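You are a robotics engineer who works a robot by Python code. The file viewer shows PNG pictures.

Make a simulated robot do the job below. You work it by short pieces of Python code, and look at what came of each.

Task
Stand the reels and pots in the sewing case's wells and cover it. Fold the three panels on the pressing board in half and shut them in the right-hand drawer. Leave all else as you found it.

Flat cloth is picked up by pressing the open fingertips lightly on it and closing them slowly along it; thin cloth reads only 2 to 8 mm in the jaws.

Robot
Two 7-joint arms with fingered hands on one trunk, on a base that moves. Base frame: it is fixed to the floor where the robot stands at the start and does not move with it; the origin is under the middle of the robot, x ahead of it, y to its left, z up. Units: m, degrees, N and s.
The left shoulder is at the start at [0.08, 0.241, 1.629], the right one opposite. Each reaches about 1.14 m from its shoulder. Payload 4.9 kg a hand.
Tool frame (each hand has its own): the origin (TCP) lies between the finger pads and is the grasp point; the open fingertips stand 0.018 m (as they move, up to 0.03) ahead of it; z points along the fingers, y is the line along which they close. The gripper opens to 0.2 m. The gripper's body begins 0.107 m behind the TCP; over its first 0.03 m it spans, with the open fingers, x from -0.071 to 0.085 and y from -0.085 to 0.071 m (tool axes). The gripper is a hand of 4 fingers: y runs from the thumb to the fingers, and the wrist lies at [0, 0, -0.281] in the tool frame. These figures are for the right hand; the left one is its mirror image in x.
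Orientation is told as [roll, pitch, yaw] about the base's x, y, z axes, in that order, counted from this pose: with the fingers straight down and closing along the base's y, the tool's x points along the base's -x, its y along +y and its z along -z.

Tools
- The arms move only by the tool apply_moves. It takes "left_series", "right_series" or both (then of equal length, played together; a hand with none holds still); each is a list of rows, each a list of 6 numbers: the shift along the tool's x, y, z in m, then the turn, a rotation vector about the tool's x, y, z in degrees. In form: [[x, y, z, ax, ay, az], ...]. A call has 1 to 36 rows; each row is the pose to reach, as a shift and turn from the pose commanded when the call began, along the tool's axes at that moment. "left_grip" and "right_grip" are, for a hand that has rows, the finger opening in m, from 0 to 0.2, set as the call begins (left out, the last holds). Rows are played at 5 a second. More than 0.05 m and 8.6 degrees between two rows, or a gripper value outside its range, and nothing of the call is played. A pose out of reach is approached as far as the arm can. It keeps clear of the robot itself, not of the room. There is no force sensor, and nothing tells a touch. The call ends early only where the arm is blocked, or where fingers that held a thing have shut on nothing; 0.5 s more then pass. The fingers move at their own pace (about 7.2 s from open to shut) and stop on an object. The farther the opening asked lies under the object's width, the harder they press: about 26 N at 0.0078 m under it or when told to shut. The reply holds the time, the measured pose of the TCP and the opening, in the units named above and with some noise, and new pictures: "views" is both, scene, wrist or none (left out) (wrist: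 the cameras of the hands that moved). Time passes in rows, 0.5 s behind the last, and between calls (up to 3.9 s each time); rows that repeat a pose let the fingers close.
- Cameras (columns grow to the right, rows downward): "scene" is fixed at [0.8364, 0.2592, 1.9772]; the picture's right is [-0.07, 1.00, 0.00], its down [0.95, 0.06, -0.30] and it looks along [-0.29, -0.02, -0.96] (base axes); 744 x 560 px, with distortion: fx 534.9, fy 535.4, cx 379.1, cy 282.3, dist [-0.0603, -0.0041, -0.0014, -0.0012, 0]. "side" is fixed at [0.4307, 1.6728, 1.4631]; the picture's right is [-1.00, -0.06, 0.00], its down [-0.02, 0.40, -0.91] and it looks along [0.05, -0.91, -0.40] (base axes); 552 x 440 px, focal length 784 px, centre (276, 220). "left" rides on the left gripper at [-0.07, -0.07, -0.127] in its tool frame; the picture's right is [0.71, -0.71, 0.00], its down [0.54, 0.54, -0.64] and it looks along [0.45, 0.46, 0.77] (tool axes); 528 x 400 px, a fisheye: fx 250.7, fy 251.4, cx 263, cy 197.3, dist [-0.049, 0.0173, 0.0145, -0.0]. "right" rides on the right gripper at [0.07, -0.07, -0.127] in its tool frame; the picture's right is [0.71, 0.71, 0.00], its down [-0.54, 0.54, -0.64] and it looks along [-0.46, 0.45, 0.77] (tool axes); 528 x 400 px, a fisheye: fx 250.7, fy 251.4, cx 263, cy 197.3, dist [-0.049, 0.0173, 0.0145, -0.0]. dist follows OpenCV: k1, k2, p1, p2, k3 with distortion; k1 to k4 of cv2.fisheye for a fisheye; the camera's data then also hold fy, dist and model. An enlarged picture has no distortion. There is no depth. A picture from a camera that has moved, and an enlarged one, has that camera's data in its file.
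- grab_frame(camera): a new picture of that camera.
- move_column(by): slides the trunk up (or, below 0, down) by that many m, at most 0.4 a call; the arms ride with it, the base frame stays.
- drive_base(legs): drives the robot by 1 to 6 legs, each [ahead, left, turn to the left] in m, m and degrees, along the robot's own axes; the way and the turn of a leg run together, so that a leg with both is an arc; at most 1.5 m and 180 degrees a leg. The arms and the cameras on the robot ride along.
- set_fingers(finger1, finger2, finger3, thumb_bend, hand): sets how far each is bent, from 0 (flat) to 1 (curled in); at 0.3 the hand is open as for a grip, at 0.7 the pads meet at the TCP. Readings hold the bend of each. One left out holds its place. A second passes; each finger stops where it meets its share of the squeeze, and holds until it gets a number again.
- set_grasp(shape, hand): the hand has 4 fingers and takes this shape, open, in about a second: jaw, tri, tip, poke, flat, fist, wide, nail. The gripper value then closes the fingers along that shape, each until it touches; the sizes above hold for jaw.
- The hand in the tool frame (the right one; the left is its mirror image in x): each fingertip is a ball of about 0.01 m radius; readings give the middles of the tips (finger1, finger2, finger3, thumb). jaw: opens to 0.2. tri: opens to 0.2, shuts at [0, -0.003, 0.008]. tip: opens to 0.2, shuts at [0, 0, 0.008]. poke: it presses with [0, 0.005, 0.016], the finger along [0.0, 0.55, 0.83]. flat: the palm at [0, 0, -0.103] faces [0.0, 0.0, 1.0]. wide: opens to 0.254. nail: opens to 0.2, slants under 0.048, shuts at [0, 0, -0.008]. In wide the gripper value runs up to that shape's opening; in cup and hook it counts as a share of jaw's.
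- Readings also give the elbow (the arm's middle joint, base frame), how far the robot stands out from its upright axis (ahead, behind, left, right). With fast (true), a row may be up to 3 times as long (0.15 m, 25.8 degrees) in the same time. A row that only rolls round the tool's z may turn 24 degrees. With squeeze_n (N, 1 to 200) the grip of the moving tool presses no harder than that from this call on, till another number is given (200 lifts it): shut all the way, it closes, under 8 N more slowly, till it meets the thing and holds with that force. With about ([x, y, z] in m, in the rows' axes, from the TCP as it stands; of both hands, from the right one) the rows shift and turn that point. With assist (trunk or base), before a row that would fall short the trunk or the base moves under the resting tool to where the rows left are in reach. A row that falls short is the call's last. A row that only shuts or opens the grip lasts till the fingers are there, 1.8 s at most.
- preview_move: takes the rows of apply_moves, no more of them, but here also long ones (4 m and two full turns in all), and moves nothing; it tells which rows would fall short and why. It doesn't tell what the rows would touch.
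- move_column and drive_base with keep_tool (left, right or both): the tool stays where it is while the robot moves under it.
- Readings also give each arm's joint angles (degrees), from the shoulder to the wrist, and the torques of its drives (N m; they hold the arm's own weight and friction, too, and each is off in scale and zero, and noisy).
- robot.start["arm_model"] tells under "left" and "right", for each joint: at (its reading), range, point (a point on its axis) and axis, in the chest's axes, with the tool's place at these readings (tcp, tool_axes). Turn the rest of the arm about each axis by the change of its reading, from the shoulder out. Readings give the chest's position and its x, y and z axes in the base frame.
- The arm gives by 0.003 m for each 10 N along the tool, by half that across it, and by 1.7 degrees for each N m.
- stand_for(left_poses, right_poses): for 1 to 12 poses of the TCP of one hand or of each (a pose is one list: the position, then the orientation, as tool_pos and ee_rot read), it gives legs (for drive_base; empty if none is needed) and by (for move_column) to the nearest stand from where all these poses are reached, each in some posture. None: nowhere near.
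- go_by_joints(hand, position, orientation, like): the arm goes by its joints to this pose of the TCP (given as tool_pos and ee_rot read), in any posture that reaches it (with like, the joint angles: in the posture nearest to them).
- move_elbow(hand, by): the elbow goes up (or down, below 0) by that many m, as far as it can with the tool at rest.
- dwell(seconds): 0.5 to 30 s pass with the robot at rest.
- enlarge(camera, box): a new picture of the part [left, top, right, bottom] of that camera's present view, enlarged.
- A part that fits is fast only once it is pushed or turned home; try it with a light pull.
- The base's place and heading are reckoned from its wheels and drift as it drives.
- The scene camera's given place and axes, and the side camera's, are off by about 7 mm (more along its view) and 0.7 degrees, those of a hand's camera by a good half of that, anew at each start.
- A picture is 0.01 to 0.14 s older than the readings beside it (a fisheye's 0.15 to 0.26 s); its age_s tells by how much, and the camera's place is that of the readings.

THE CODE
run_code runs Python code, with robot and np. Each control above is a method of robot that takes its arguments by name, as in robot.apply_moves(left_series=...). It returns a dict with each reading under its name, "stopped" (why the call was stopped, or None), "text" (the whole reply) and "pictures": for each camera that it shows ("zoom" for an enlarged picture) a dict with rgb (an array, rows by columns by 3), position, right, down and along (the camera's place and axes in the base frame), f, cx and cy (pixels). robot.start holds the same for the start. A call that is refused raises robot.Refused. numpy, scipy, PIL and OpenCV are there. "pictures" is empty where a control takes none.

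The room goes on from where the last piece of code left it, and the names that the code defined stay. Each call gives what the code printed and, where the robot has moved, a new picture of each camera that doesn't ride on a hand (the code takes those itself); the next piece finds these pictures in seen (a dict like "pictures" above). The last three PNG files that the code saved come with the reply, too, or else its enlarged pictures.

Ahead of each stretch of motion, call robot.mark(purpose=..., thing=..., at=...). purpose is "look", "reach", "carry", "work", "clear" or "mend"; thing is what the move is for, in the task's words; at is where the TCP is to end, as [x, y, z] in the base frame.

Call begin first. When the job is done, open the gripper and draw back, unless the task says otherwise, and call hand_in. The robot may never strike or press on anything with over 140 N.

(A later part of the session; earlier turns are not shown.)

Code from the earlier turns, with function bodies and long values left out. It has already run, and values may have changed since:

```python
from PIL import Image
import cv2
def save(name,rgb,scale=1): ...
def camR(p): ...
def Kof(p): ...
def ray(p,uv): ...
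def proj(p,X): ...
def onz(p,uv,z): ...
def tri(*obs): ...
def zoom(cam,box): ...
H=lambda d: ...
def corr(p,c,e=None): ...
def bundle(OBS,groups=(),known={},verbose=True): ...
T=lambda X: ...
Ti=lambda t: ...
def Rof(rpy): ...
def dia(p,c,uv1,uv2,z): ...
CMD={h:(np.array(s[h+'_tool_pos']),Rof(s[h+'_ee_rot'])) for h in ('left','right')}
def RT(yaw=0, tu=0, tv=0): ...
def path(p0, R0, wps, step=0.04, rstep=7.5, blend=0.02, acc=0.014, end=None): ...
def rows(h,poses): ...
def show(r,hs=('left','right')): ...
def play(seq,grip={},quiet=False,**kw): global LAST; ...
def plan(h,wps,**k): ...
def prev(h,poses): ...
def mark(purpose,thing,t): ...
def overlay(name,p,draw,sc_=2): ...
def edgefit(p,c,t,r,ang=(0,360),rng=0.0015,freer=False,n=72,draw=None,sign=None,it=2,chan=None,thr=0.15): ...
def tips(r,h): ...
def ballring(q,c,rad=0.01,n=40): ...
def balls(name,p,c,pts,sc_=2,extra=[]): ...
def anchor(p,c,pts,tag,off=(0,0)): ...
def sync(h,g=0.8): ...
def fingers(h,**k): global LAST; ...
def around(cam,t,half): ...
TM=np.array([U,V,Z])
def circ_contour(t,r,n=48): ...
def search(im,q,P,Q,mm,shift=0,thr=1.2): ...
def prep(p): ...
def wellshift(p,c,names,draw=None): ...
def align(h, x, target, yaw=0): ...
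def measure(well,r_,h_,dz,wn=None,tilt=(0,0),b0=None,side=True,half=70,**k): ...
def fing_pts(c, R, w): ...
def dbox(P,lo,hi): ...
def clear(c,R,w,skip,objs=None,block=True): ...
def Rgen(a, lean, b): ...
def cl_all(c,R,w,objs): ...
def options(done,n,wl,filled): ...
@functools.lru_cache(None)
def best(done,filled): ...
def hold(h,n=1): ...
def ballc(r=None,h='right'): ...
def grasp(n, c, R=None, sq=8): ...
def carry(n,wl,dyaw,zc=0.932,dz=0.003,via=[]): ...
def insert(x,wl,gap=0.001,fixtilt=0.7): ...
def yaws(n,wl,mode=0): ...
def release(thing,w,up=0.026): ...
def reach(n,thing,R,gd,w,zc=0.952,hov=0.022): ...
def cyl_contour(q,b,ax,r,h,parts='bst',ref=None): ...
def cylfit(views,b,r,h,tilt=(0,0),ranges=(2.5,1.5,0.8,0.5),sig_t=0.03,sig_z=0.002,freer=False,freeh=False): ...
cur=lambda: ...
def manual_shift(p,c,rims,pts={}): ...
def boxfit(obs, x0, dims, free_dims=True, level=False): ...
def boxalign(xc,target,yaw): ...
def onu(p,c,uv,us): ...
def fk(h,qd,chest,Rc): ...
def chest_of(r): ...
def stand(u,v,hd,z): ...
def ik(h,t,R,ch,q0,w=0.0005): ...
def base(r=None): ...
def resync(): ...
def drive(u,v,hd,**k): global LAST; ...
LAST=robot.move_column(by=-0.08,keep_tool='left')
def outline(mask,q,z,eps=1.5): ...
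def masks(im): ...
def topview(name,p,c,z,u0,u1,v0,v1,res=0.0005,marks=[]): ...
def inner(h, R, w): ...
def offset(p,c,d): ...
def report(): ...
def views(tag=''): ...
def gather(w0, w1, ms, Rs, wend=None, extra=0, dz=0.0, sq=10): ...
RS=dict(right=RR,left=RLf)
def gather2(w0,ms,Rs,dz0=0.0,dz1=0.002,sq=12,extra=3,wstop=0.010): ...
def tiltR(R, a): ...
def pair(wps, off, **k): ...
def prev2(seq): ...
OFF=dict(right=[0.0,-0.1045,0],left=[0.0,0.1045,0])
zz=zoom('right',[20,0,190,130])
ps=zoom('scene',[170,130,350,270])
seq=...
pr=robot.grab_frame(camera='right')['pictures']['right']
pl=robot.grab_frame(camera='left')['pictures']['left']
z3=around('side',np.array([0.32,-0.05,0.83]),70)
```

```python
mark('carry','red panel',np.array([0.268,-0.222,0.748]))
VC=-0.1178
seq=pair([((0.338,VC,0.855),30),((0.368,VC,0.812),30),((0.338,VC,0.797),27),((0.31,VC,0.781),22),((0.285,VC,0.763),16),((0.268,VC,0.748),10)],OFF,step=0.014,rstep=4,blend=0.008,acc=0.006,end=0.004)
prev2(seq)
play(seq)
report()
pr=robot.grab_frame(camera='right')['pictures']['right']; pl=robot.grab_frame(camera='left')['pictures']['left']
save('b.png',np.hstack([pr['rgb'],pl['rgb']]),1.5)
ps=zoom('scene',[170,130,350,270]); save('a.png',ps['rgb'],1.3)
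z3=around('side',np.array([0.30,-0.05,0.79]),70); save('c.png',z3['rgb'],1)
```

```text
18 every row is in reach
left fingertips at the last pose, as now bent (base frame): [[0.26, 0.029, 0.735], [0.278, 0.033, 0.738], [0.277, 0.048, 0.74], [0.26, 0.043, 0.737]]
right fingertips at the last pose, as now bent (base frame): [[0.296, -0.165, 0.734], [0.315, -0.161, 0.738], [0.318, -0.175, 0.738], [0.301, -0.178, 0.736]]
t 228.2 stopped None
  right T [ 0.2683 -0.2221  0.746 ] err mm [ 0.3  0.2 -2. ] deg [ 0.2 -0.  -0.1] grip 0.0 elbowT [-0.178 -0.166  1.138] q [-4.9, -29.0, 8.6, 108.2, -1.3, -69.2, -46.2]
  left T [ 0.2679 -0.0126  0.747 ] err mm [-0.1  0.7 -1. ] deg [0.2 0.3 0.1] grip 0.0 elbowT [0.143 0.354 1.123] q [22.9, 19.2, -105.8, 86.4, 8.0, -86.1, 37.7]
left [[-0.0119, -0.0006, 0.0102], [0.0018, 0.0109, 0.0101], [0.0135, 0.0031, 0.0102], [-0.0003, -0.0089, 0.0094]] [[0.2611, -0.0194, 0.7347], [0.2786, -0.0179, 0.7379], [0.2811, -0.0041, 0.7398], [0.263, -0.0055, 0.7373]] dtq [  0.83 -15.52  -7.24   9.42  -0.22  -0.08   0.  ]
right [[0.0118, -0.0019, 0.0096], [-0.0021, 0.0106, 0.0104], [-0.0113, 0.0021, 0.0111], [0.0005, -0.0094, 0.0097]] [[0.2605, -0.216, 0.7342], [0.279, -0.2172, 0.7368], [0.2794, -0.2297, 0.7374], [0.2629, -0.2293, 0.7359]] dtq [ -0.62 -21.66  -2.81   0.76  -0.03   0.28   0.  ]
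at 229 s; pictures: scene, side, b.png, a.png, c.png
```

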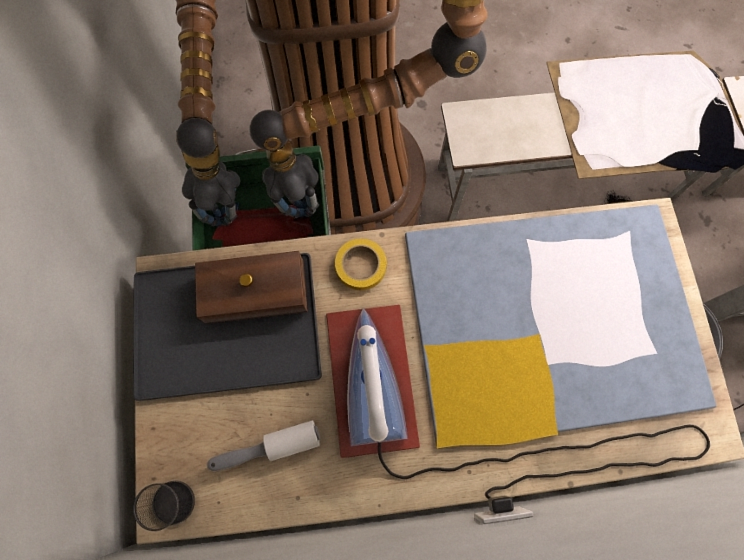

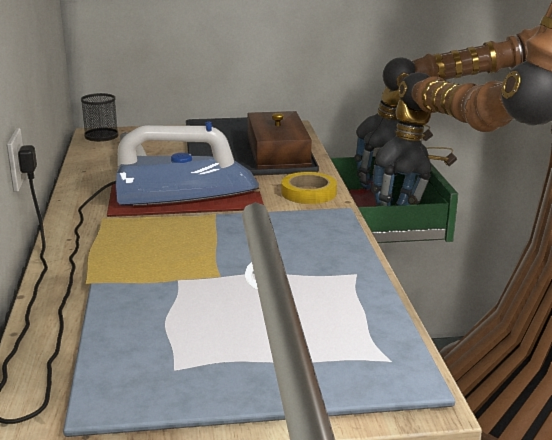

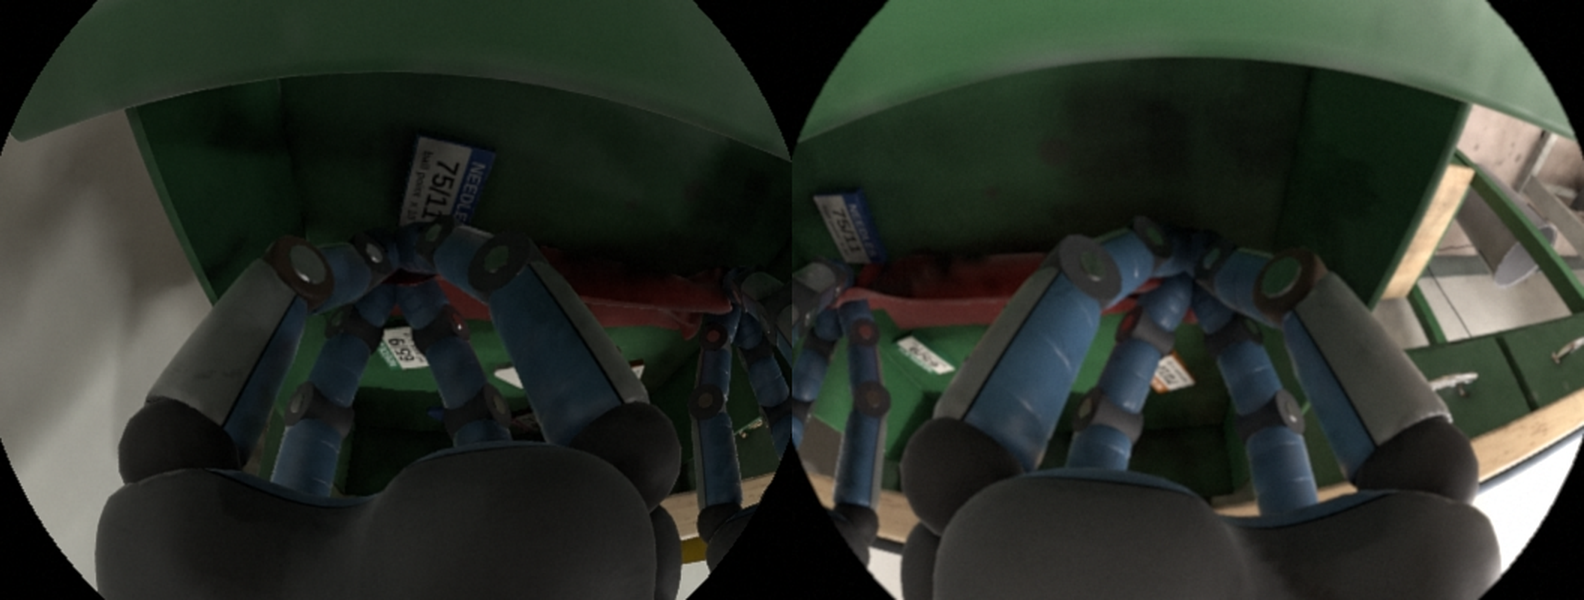

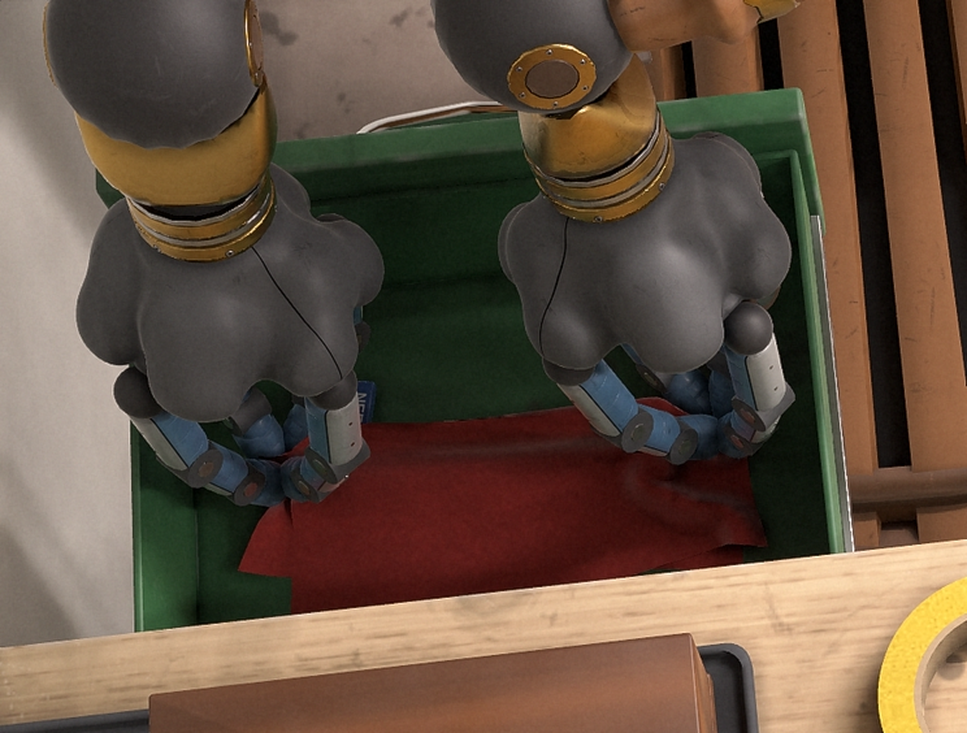

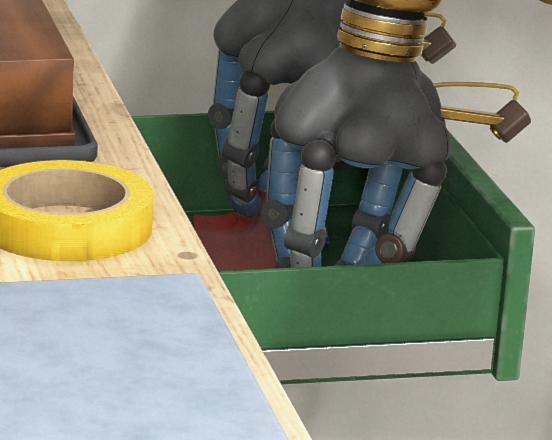

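```python
mark('clear','red panel',np.array([0.275,-0.222,0.88]))
def release(c0,a0,rise,w=0.03):
    s0=pair([((c0[0]-0.004,c0[1],c0[2]+0.004),a0-2)],OFF,step=0.0012,rstep=1,acc=1)
    n=len(s0['right'])
    return s0
cs=[((0.268-0.0008*i,VC,0.748+0.0008*i),10-0.3*i) for i in range(1,6)]+[((0.261,VC,0.759),8),((0.258,VC,0.772),8),((0.256,VC,0.79),9),((0.258,VC,0.812),11),((0.264,VC,0.836),14),((0.272,VC,0.86),16),((0.28,VC,0.878),18),((0.285,VC,0.888),18)]
seq={h:[(Ti(np.array(c)+OFF[h]),tiltR(RS[h],a)) for c,a in cs] for h in RS}
play(seq,{'left':0.028,'right':0.028})
report()
pr=robot.grab_frame(camera='right')['pictures']['right']; pl=robot.grab_frame(camera='left')['pictures']['left']
save('b.png',np.hstack([pr['rgb'],pl['rgb']]),1.5)
ps=zoom('scene',[170,130,350,270]); save('a.png',ps['rgb'],1.3)
z3=around('side',np.array([0.30,-0.05,0.79]),70); save('c.png',z3['rgb'],1)
```

```text
t 232.6 stopped None
  right T [ 0.2851 -0.2228  0.8865] err mm [ 0.1 -0.5 -1.5] deg [ 0.1 -0.  -0.1] grip 0.0287 elbowT [-0.217 -0.168  1.157] q [-4.5, -34.5, 9.4, 129.3, 0.1, -76.9, -46.5]
  left T [ 0.2855 -0.0126  0.8876] err mm [ 0.5  0.7 -0.4] deg [ 0.4  0.1 -0.1] grip 0.0289 elbowT [0.171 0.371 1.134] q [24.6, 23.7, -108.1, 106.5, 4.2, -103.4, 40.8]
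left [[-0.0243, -0.0004, 0.0078], [0.0003, 0.0236, 0.0086], [0.0236, 0.0002, 0.0084], [0.0001, -0.0246, 0.0081]] [[0.2718, -0.0285, 0.8731], [0.3047, -0.0281, 0.8829], [0.3036, 0.0047, 0.8866], [0.271, 0.0057, 0.8765]] dtq [  0.73 -15.54  -6.79   9.35  -0.48  -0.09  -0.04]
right [[0.0241, 0.0001, 0.0079], [-0.0002, 0.0233, 0.0082], [-0.0239, -0.0007, 0.0083], [0.0001, -0.0235, 0.0078]] [[0.272, -0.2065, 0.8721], [0.304, -0.2074, 0.8823], [0.3027, -0.241, 0.8854], [0.2711, -0.24, 0.8756]] dtq [ -0.75 -23.61  -2.57   1.7   -0.04   0.69   0.04]
at 233 s; pictures: scene, side, b.png, a.png, c.png
```

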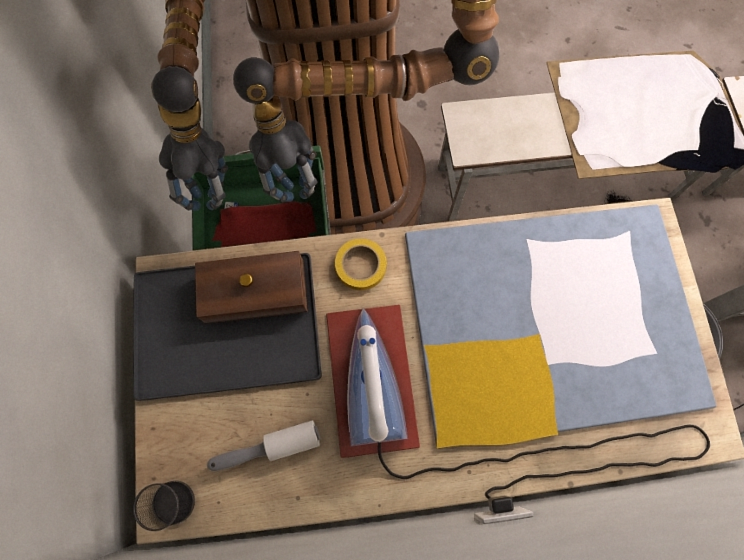

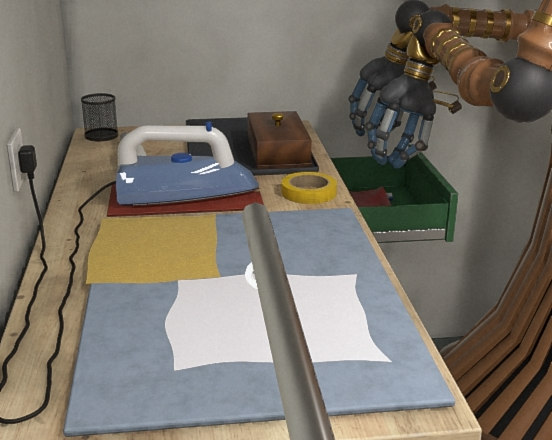

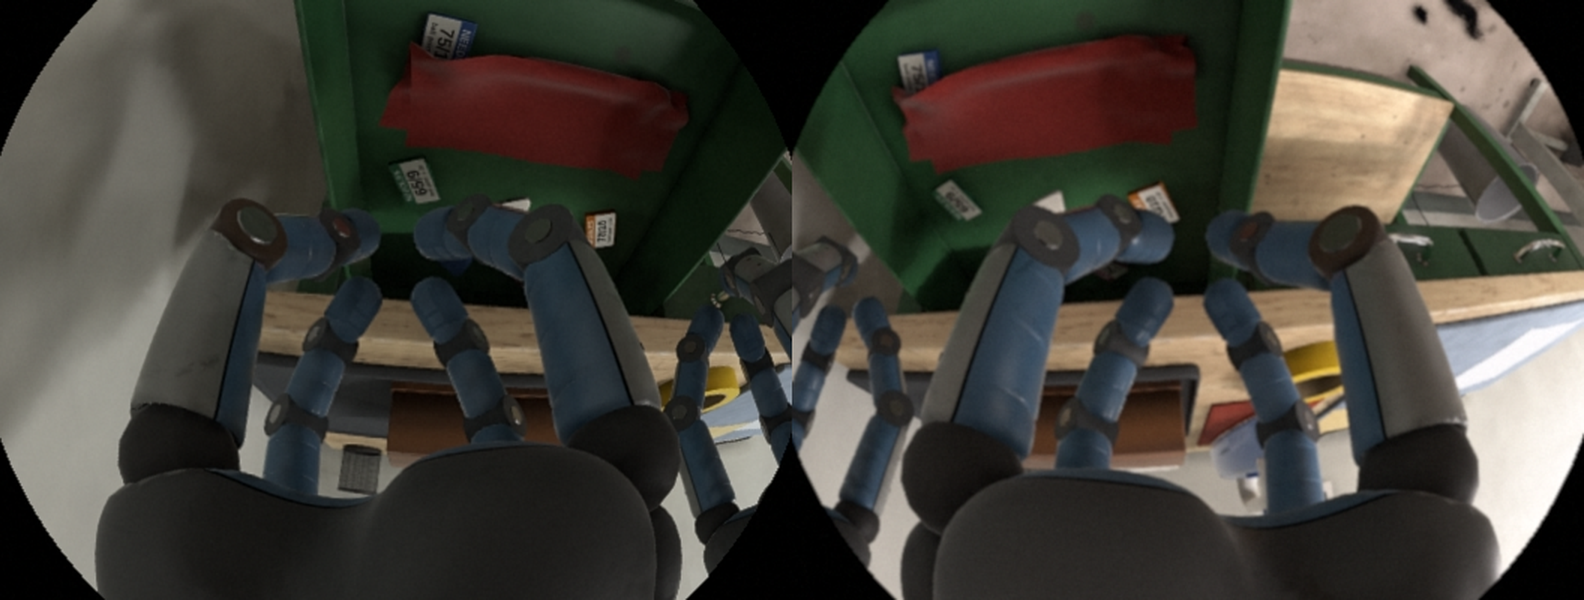

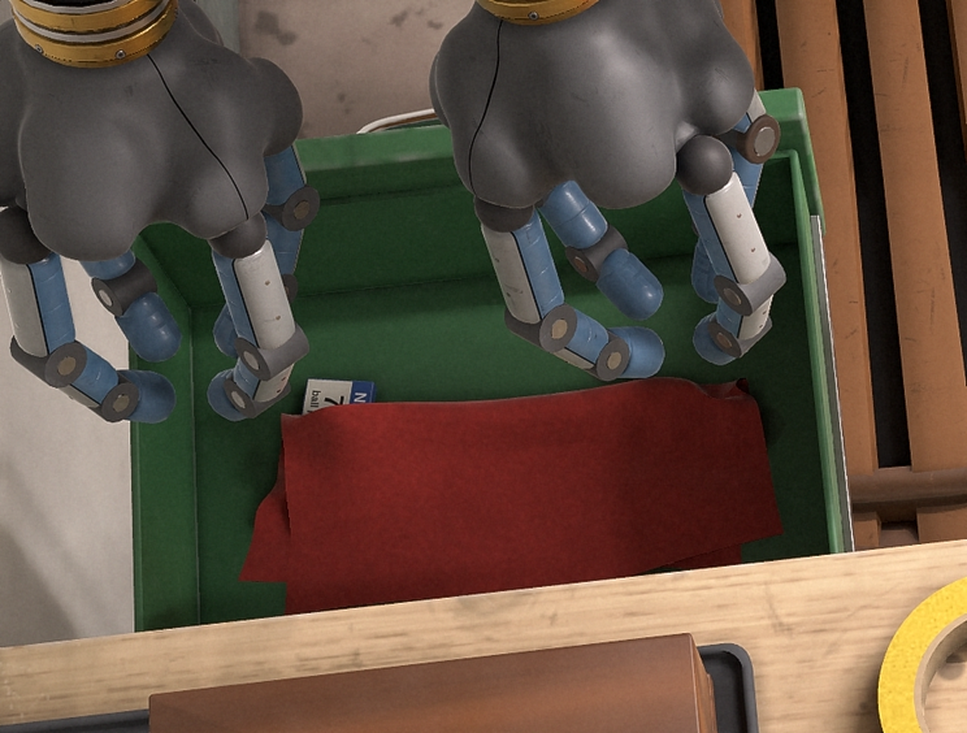

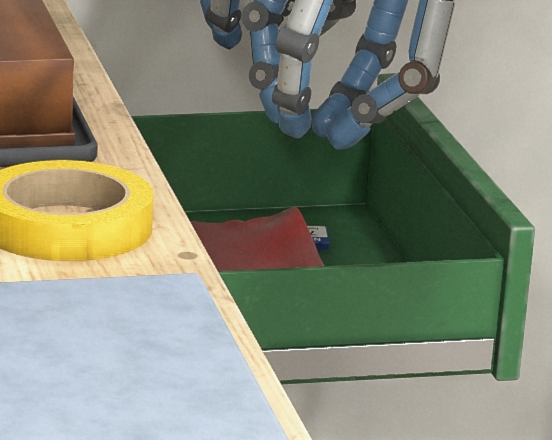

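```python
zr=zoom('right',[235,0,475,140]); zl=zoom('left',[50,0,290,140])
def bright(p,g=0.6):
    q=dict(p); q['rgb']=(255*(p['rgb']/255.0)**g).astype(np.uint8); return q
topview('a.png',bright(zr),'right',0.716,0.19,0.40,-0.29,0.06,res=0.0003)
topview('b.png',bright(zl),'left',0.716,0.19,0.40,-0.29,0.06,res=0.0003)
topview('c.png',bright(ps),'scene',0.716,0.19,0.40,-0.29,0.06,res=0.0003)
```

```text
at 233 s; pictures: a.png, b.png, c.png
```

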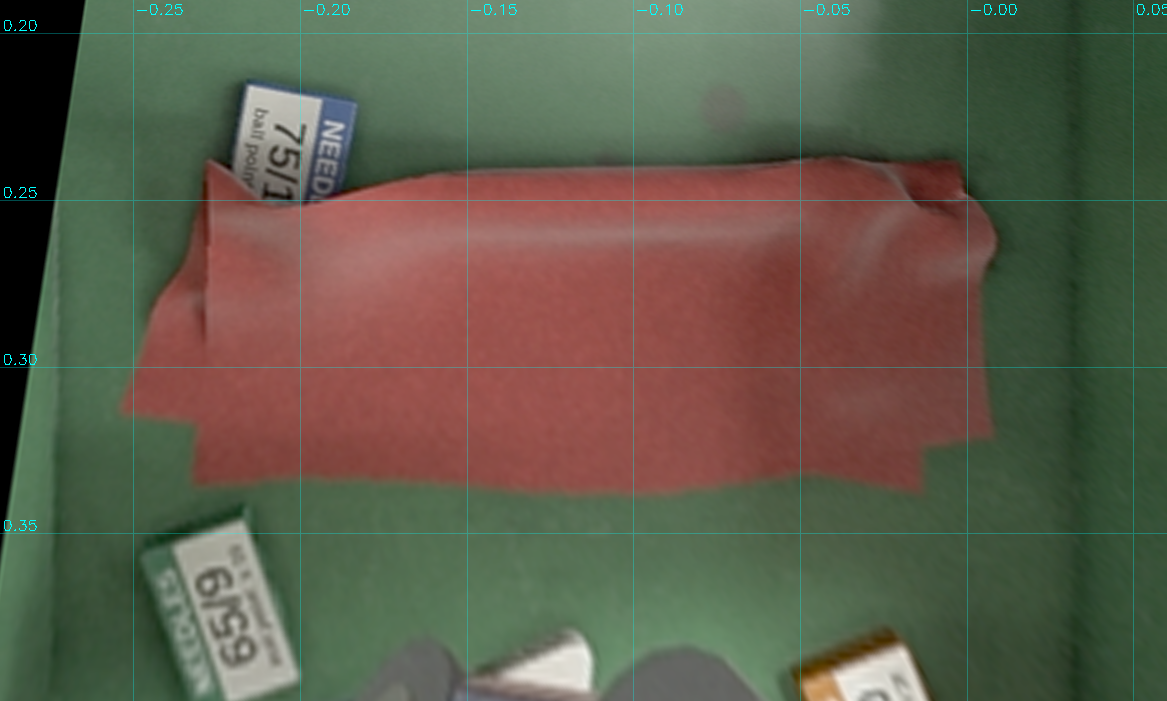

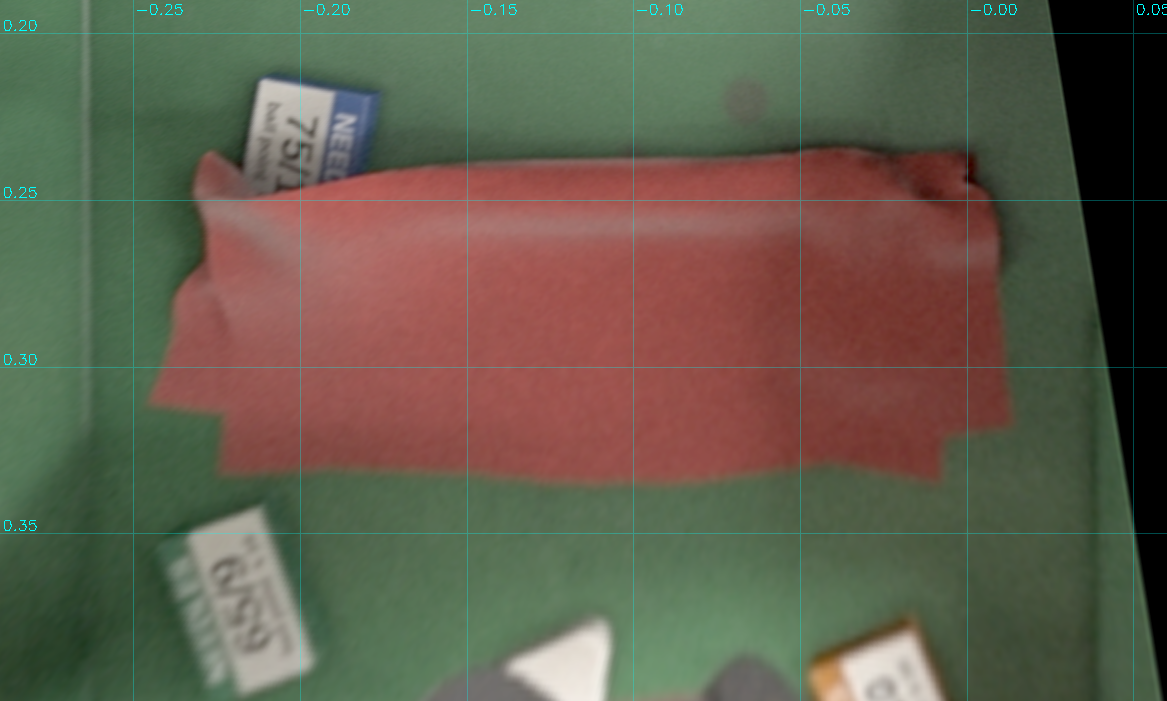

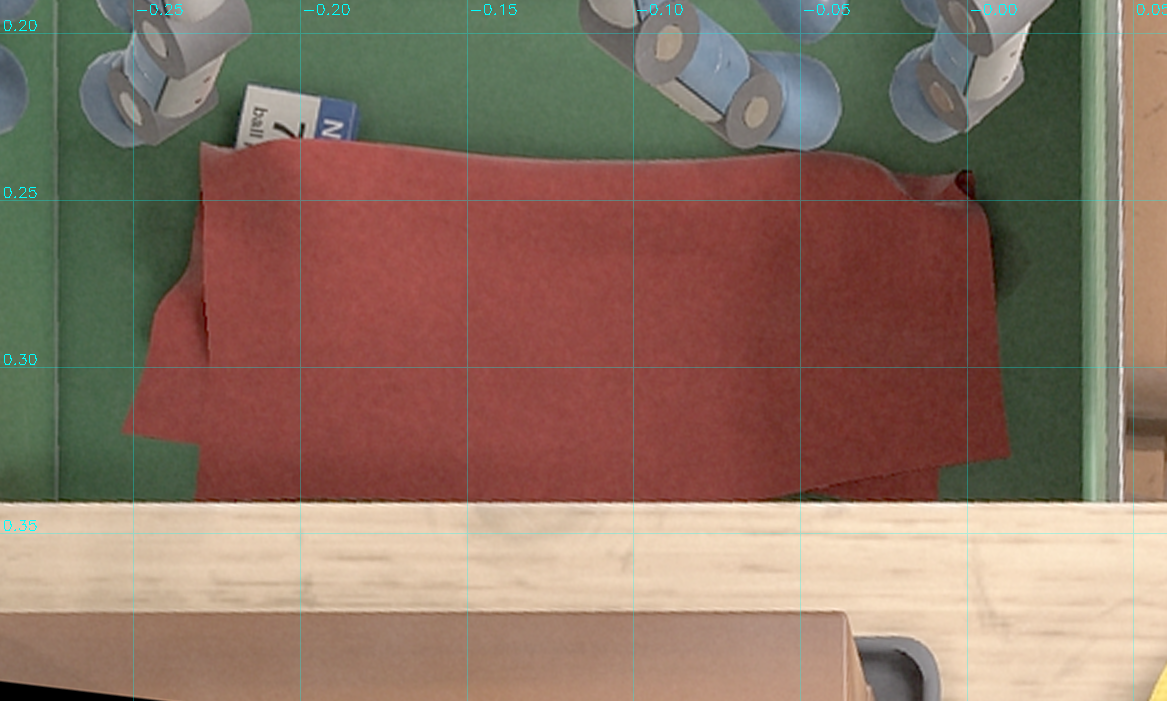

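```python
cams=dict(right=T(corr(zr,'right')['position']),left=T(corr(zl,'left')['position']),scene=T(corr(ps,'scene')['position'])); print(cams)
def mp(x,y,u0=0.19,v0=-0.29,res=0.0003,z=0.716): return np.array([u0+y*res,v0+x*res,z])
def tri3(d):
    A=np.zeros((3,3));b=np.zeros(3)
    for c,p in d.items():
        r=p-cams[c]; r/=np.linalg.norm(r); M=np.eye(3)-np.outer(r,r); w=1 if c!='scene' else 0.5; A+=w*M; b+=w*M@cams[c]
    X=np.linalg.solve(A,b); out=[X.round(4)]
    for c,p in d.items():
        r=p-cams[c]; out.append((c,(cams[c]+r*(X[2]-cams[c][2])/r[2])[:2].round(4)))
    return out
print('bottom right',tri3(dict(right=mp(120,412),left=mp(149,404),scene=mp(122,431))))
print('notch right',tri3(dict(right=mp(195,423),left=mp(222,415),scene=mp(199,444))))
print('top right',tri3(dict(right=mp(192,485),left=mp(218,475))))
print('top left',tri3(dict(right=mp(993,436),left=mp(1012,427),scene=mp(1010,457))))
print('notch left',tri3(dict(right=mp(923,446),left=mp(943,436),scene=mp(939,467))))
print('bottom left',tri3(dict(right=mp(923,493),left=mp(942,483))))
print('spot',tri3(dict(right=mp(724,108),left=mp(745,100))))
```

```text
{'right': array([ 0.1513, -0.2114,  0.9793]), 'left': array([ 0.1523, -0.029 ,  0.9746]), 'scene': array([0.8673, 0.1055, 1.9778])}
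bottom right [array([ 0.3174, -0.2546,  0.7075]), ('right', array([ 0.3188, -0.2554])), ('left', array([ 0.3164, -0.2524])), ('scene', array([ 0.3156, -0.2558]))]
notch right [array([ 0.3209, -0.2315,  0.7075]), ('right', array([ 0.3223, -0.2322])), ('left', array([ 0.3199, -0.2298])), ('scene', array([ 0.3195, -0.2326]))]
top right [array([ 0.3414, -0.2332,  0.7054]), ('right', array([ 0.3429, -0.2332])), ('left', array([ 0.3399, -0.2326]))]
top left [array([0.3241, 0.0139, 0.7087]), ('right', array([0.3255, 0.0139])), ('left', array([0.3227, 0.0148])), ('scene', array([0.324 , 0.0125]))]
notch left [array([ 0.3272, -0.0075,  0.7085]), ('right', array([ 0.3287, -0.0075])), ('left', array([ 0.3257, -0.0065])), ('scene', array([ 0.3269, -0.009 ]))]
bottom left [array([ 0.343 , -0.0066,  0.7066]), ('right', array([ 0.3446, -0.006 ])), ('left', array([ 0.3415, -0.0066]))]
spot [array([ 0.2237, -0.0679,  0.7065]), ('right', array([ 0.225 , -0.0678])), ('left', array([ 0.2225, -0.0679]))]
at 233 s; pictures: none, as the robot has not moved
```

```python
RM=dict(right=RT(-45,tu=4,tv=-20),left=RT(-135,tu=-6,tv=-20))
def lowtip(h,R,w=0.028):
    P=[TM@R@(np.array(d)*(w/2+0.01)+[0,0,0.008]) for d in ([1,0,0],[0,1,0],[-1,0,0],[0,-1,0])]
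    P.sort(key=lambda a:a[2]); return P[0],np.array(P).round(4)
for h in RM: print(h,lowtip(h,RM[h])[1])
PT=dict(right=np.array([0.336,-0.223,0.726]),left=np.array([0.3365,-0.014,0.725]))
E={h:PT[h]-lowtip(h,RM[h])[0] for h in RM}; print(E)
seq={h:plan(h,[(E[h]+[-0.008,0,0.08],RM[h]),(E[h],None)],step=0.025,rstep=4,acc=0.008,end=0.004) for h in RM}
prev2(seq)
mark('mend','red panel',E['right'])
play(seq)
report()
zr=zoom('right',[200,110,340,250]); zl=zoom('left',[190,110,330,250])
for nm,z_,h in (('a.png',zr,'right'),('b.png',zl,'left')):
    tp=sorted([T(a) for a in tips(LAST,h)],key=lambda a:a[2])[0]
    im=bright(z_)['rgb'].copy(); q=corr(z_,h)
    for P_,col in ((np.r_[tp[:2],0.708],(0,255,255)),(tp,(255,255,0))):
        uv=proj(q,Ti(P_)); cv2.drawMarker(im,(int(uv[0]),int(uv[1])),col,0,14,1)
    save(nm,im,1.4)
```

```text
right [[-0.0128 -0.0164 -0.0144]
 [-0.0136  0.0175 -0.0122]
 [ 0.0191 -0.0164 -0.0028]
 [ 0.0183  0.0175 -0.0006]]
left [[-0.0126  0.016  -0.0149]
 [-0.0138 -0.0177 -0.0116]
 [ 0.0193  0.016  -0.0033]
 [ 0.0181 -0.0177 -0.    ]]
{'right': array([ 0.3488, -0.2066,  0.7404]), 'left': array([ 0.3491, -0.03  ,  0.7399])}
12 every row is in reach
left fingertips at the last pose, as now bent (base frame): [[0.339, 0.015, 0.728], [0.37, 0.021, 0.739], [0.365, 0.054, 0.736], [0.334, 0.048, 0.724]]
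right fingertips at the last pose, as now bent (base frame): [[0.365, -0.124, 0.727], [0.396, -0.118, 0.738], [0.403, -0.151, 0.736], [0.372, -0.157, 0.724]]
t 235.2 stopped None
  right T [ 0.3496 -0.2063  0.7393] err mm [ 0.8  0.3 -1.1] deg [ 0.4 -0.2  0.2] grip 0.0287 elbowT [-0.142 -0.171  1.123] q [-6.6, -23.9, 14.1, 102.1, 13.8, -59.6, -56.3]
  left T [ 0.349  -0.0298  0.7394] err mm [-0.1  0.2 -0.5] deg [ 0.1 -0.1 -0.2] grip 0.0289 elbowT [0.167 0.385 1.134] q [28.9, 24.0, -112.4, 85.4, 2.6, -68.3, 39.9]
left [[-0.0243, -0.0004, 0.0078], [0.0003, 0.0236, 0.0086], [0.0236, 0.0002, 0.0084], [0.0001, -0.0246, 0.0081]] [[0.3346, -0.0474, 0.7277], [0.3672, -0.0472, 0.7388], [0.3684, -0.0143, 0.7358], [0.3362, -0.0132, 0.7242]] dtq [  0.84 -14.45  -6.6    9.22  -0.56   0.66   0.04]
right [[0.0241, 0.0001, 0.0079], [-0.0002, 0.0233, 0.0082], [-0.0239, -0.0007, 0.0083], [0.0001, -0.0235, 0.0078]] [[0.3359, -0.1887, 0.7273], [0.3676, -0.1894, 0.7385], [0.3684, -0.223, 0.7359], [0.3371, -0.2222, 0.725]] dtq [ -0.86 -20.03  -2.47   1.76   0.33   0.72   0.01]
at 235 s; pictures: scene, side, a.png, b.png
```

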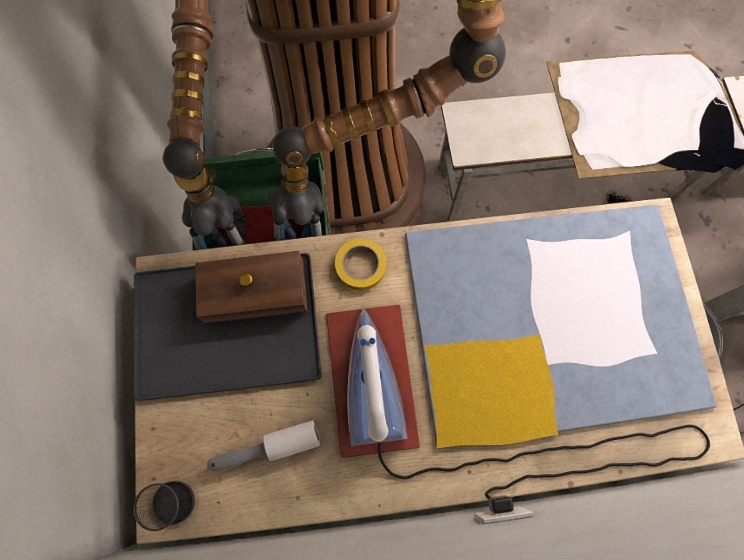

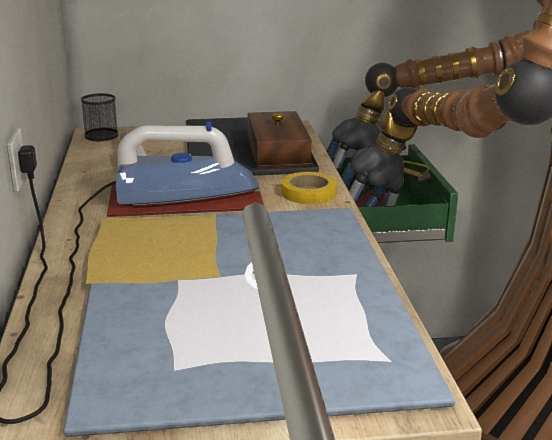

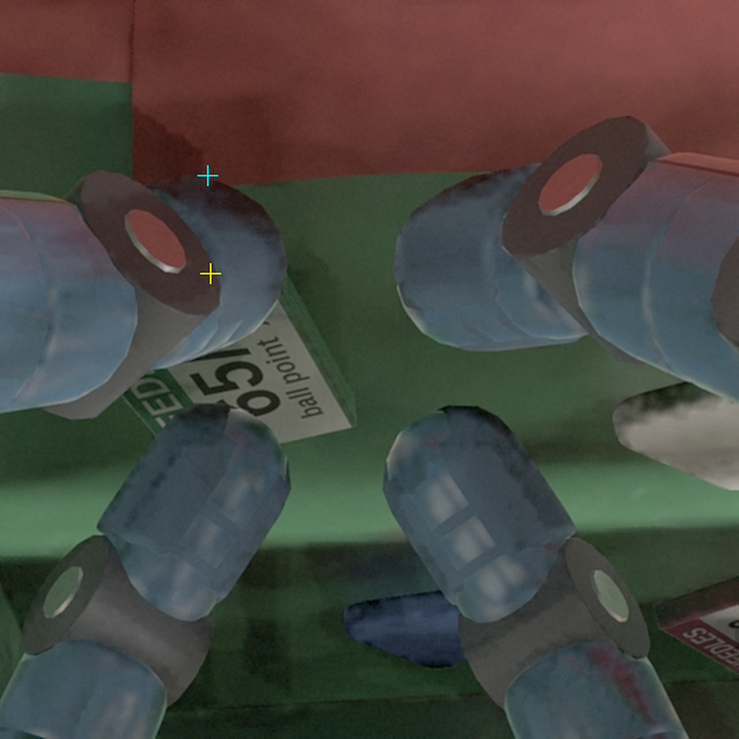

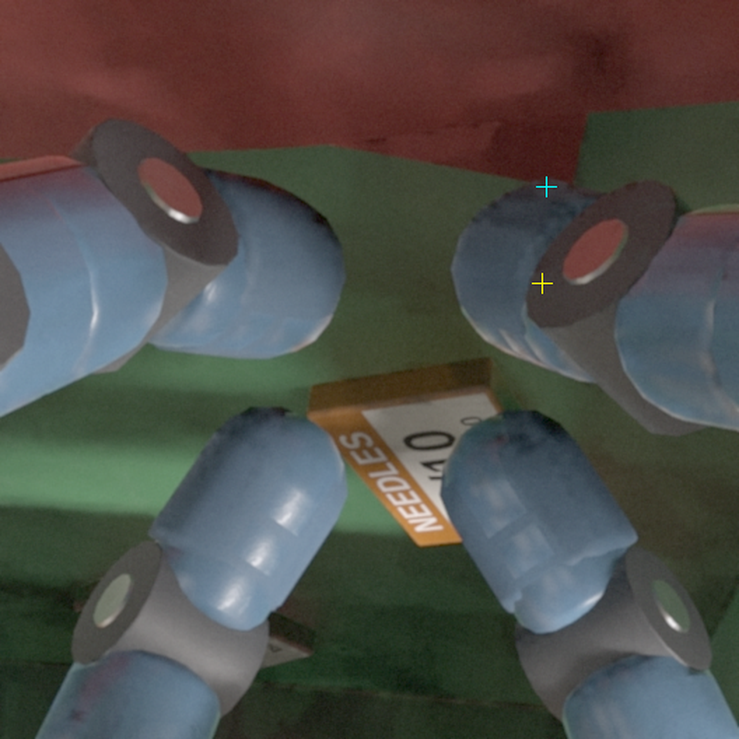

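```python
def tri2(c1,p1,c2,p2):
    A=np.zeros((3,3));b=np.zeros(3)
    for c,p in ((c1,p1),(c2,p2)):
        r=p-c; r/=np.linalg.norm(r); M=np.eye(3)-np.outer(r,r); A+=M; b+=M@c
    return np.linalg.solve(A,b)
qr=corr(zr,'right'); ql=corr(zl,'left')
for z0 in (0.704,0.708,0.712):
    print(z0,'R notch',T(onz(qr,np.array([133,81])/1.4,z0)).round(4),'R edge',T(onz(qr,np.array([240,184])/1.4,z0)).round(4),'L notch',T(onz(ql,np.array([585,113])/1.4,z0)).round(4),'L edge',T(onz(ql,np.array([540,179])/1.4,z0)).round(4),'L top edge',T(onz(ql,np.array([500,121])/1.4,z0)).round(4))
print(tri2(cams['right'],mp(195,423),T(qr['position']),T(onz(qr,np.array([133,81])/1.4,0.708))))
print(tri2(cams['left'],mp(943,436),T(ql['position']),T(onz(ql,np.array([585,113])/1.4,0.708))))
# both hand cameras now, on the same points
z1=zoom('right',[330,90,528,260]); z2=zoom('left',[0,90,198,260])
topview('a1.png',bright(z1),'right',0.708,0.28,0.42,-0.16,0.04,res=0.0003); topview('a2.png',bright(zl),'left',0.708,0.28,0.42,-0.16,0.04,res=0.0003)
save('a.png',np.hstack([np.array(Image.open('a1.png')),np.array(Image.open('a2.png'))]),1)
topview('a1.png',bright(zr),'right',0.708,0.28,0.42,-0.28,-0.08,res=0.0003); topview('a2.png',bright(z2),'left',0.708,0.28,0.42,-0.28,-0.08,res=0.0003)
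save('b.png',np.hstack([np.array(Image.open('a1.png')),np.array(Image.open('a2.png'))]),1)
save('a.png',np.array(Image.open('a.png')),1)
```

```text
0.704 R notch [ 0.3238 -0.2311  0.704 ] R edge [ 0.3431 -0.2179  0.704 ] L notch [ 0.3266 -0.0093  0.704 ] L edge [ 0.339  -0.0141  0.704 ] L top edge [ 0.3287 -0.0201  0.704 ]
0.708 R notch [ 0.3202 -0.2307  0.708 ] R edge [ 0.3389 -0.218   0.708 ] L notch [ 0.3227 -0.0097  0.708 ] L edge [ 0.3347 -0.0143  0.708 ] L top edge [ 0.3247 -0.0201  0.708 ]
0.712 R notch [ 0.3166 -0.2303  0.712 ] R edge [ 0.3346 -0.218   0.712 ] L notch [ 0.3189 -0.0101  0.712 ] L edge [ 0.3304 -0.0145  0.712 ] L top edge [ 0.3208 -0.0201  0.712 ]
[ 0.3263 -0.232   0.7011]
[ 0.3324 -0.0072  0.6981]
at 235 s; pictures: a2.png, b.png, a.png
```

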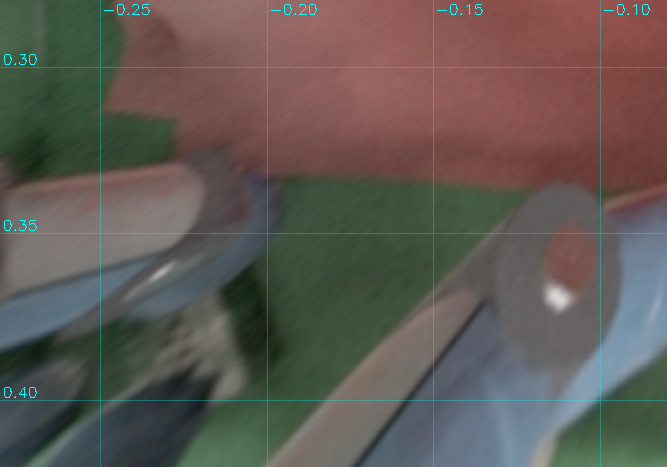

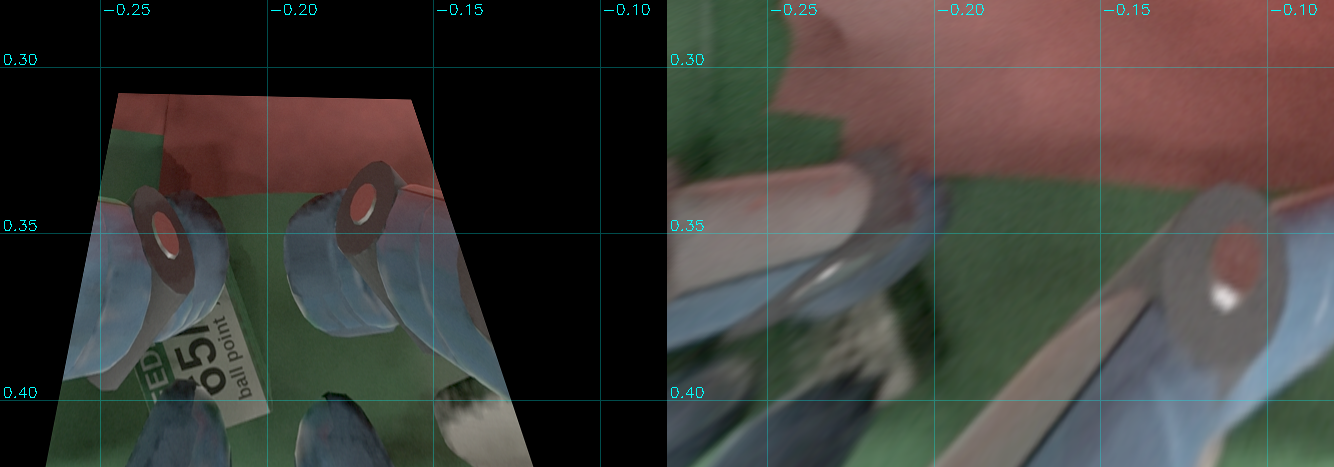

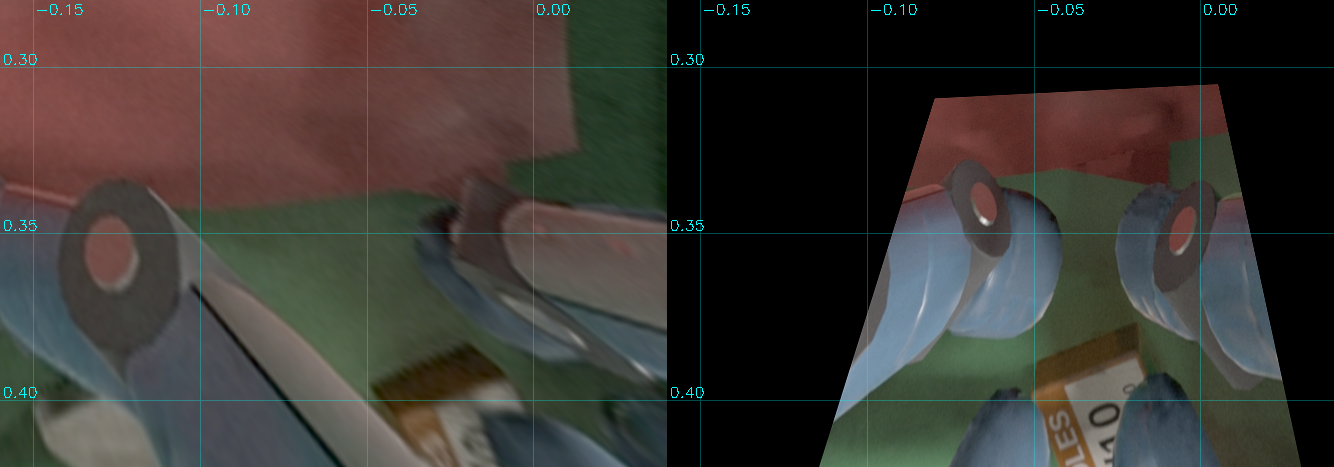

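```python
PT=dict(right=np.array([0.3325,-0.2235,0.7170]),left=np.array([0.3328,-0.0155,0.7163]))
E={h:PT[h]-lowtip(h,RM[h])[0] for h in RM}
seq={}
for h in RM:
    s=T(CMD[h][0]); seq[h]=[(Ti(np.r_[s[:2]+(E[h]-s)[:2]*a,s[2]+(E[h]-s)[2]*b]),RM[h]) for a,b in ((0.7,0.35),(1,0.75),(1,1))]
play(seq)
report()
def close2():
    zr=zoom('right',[200,110,340,250]); zl=zoom('left',[190,110,330,250])
    for nm,z_,h in (('a.png',zr,'right'),('b.png',zl,'left')):
        tp=sorted([T(a) for a in tips(LAST,h)],key=lambda a:a[2])[0]
        im=bright(z_)['rgb'].copy(); q=corr(z_,h)
        for P_,col in ((tp-[0,0,0.01],(0,255,255)),(tp,(255,255,0))):
            uv=proj(q,Ti(P_)); cv2.drawMarker(im,(int(uv[0]),int(uv[1])),col,0,14,1)
        save(nm,im,1.4)
    return zr,zl
zr,zl=close2()
```

```text
t 236.1 stopped None
  right T [ 0.3457 -0.2079  0.7323] err mm [ 0.4 -0.8  0.9] deg [ 0.2 -0.1  0.2] grip 0.0289 elbowT [-0.143 -0.171  1.124] q [-6.6, -24.0, 14.1, 101.1, 13.8, -58.5, -56.5]
  left T [ 0.3452 -0.0312  0.7323] err mm [-0.2  0.3  1.1] deg [ 0.1 -0.1 -0.2] grip 0.0291 elbowT [0.168 0.381 1.133] q [27.8, 23.9, -112.2, 84.2, 2.5, -67.4, 40.6]
left [[-0.0243, -0.0004, 0.0078], [0.0003, 0.0236, 0.0086], [0.0236, 0.0002, 0.0084], [0.0002, -0.0211, 0.0064]] [[0.3308, -0.0488, 0.7206], [0.3634, -0.0486, 0.7317], [0.3645, -0.0157, 0.7287], [0.3341, -0.0169, 0.7198]] dtq [  0.12 -14.67  -6.63   7.9   -0.37   0.69  -0.01]
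right [[0.0241, 0.0001, 0.0079], [-0.0002, 0.0233, 0.0082], [-0.0239, -0.0007, 0.0083], [0.0009, -0.0225, 0.007]] [[0.332, -0.1903, 0.7202], [0.3636, -0.191, 0.7315], [0.3644, -0.2246, 0.729], [0.333, -0.2226, 0.719]] dtq [ -1.8  -20.15  -3.76  -1.84   0.62   0.29   0.15]
at 236 s; pictures: scene, side, a.png, b.png
```

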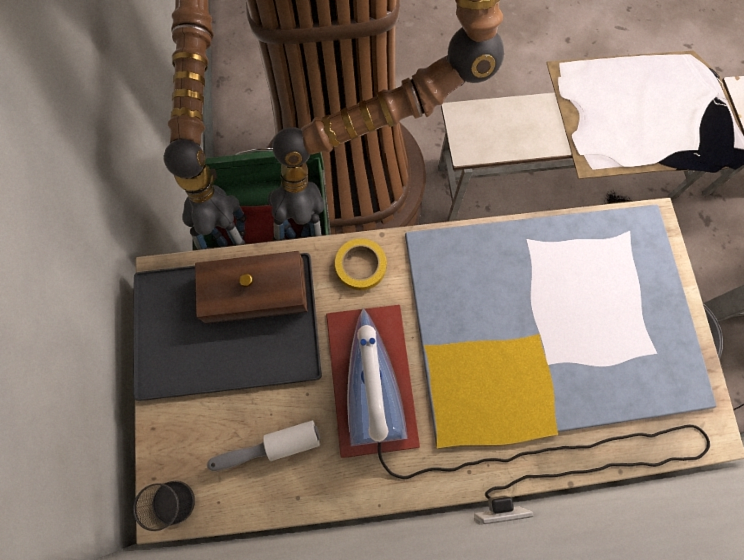

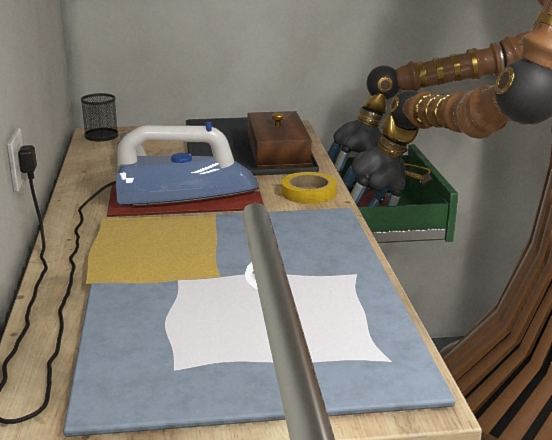

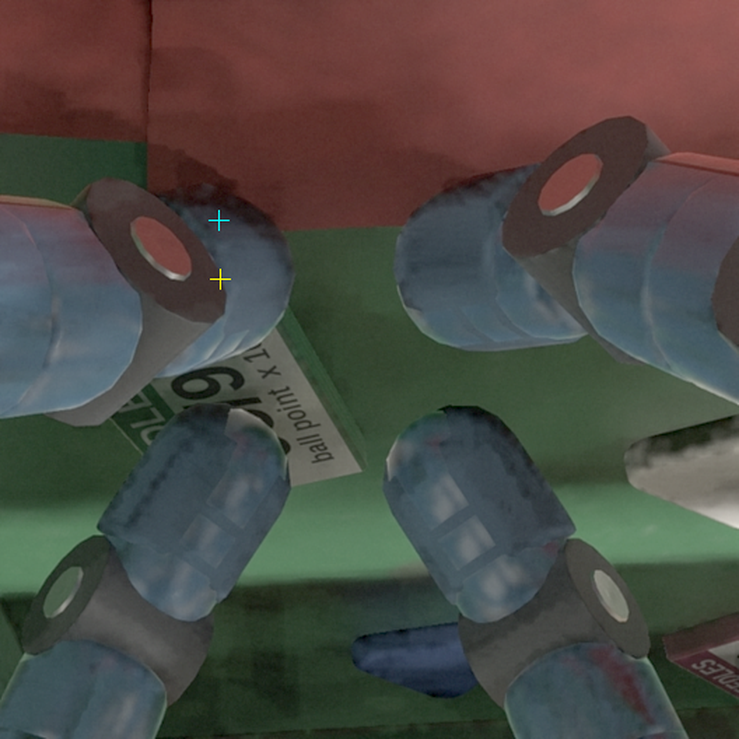

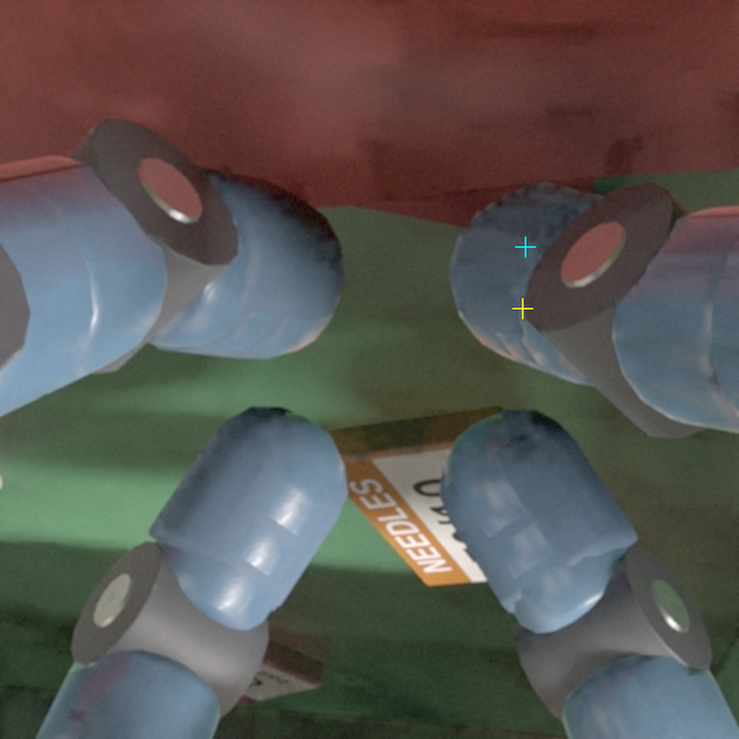

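```python
D=dict(right=np.array([-0.002,-0.009,0.0]),left=np.array([-0.0005,0.009,0.0]))
seq={h:[(Ti(E[h]+D[h]*a),RM[h]) for a in (0.12,0.32,0.54,0.76,0.92,1)] for h in RM}
play(seq)
report()
pr=zoom('right',[130,0,528,260]); pl=zoom('left',[0,0,398,260])
topview('a.png',bright(pr),'right',0.709,0.21,0.40,-0.29,0.06,res=0.0003)
topview('b.png',bright(pl),'left',0.709,0.21,0.40,-0.29,0.06,res=0.0003)
```

```text
t 237.7 stopped None
  right T [ 0.3453 -0.2139  0.7327] err mm [2.  2.2 1.3] deg [ 0.4 -0.2  0.1] grip 0.0282 elbowT [-0.142 -0.172  1.124] q [-6.6, -24.0, 15.0, 101.0, 14.8, -58.7, -57.6]
  left T [ 0.3449 -0.0233  0.7323] err mm [-0.1 -0.8  1.1] deg [-0.1 -0.  -0.2] grip 0.0279 elbowT [0.168 0.39  1.135] q [29.9, 24.6, -114.4, 85.1, 2.8, -67.2, 40.9]
left [[-0.0243, -0.0004, 0.0078], [0.0003, 0.0236, 0.0086], [0.0236, 0.0002, 0.0084], [0.0002, -0.0211, 0.0064]] [[0.3304, -0.0409, 0.7207], [0.363, -0.0407, 0.7317], [0.3642, -0.0078, 0.7286], [0.3337, -0.009, 0.7198]] dtq [  1.1  -15.12  -8.14   6.14   0.24  -0.76   0.04]
right [[0.0241, 0.0001, 0.0079], [-0.0002, 0.0233, 0.0082], [-0.0239, -0.0007, 0.0083], [0.0009, -0.0225, 0.007]] [[0.3316, -0.1963, 0.7207], [0.3633, -0.197, 0.7319], [0.364, -0.2306, 0.7293], [0.3325, -0.2286, 0.7193]] dtq [  0.59 -22.06  -1.14  -3.16  -0.58   0.05   0.  ]
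at 238 s; pictures: scene, side, a.png, b.png
```

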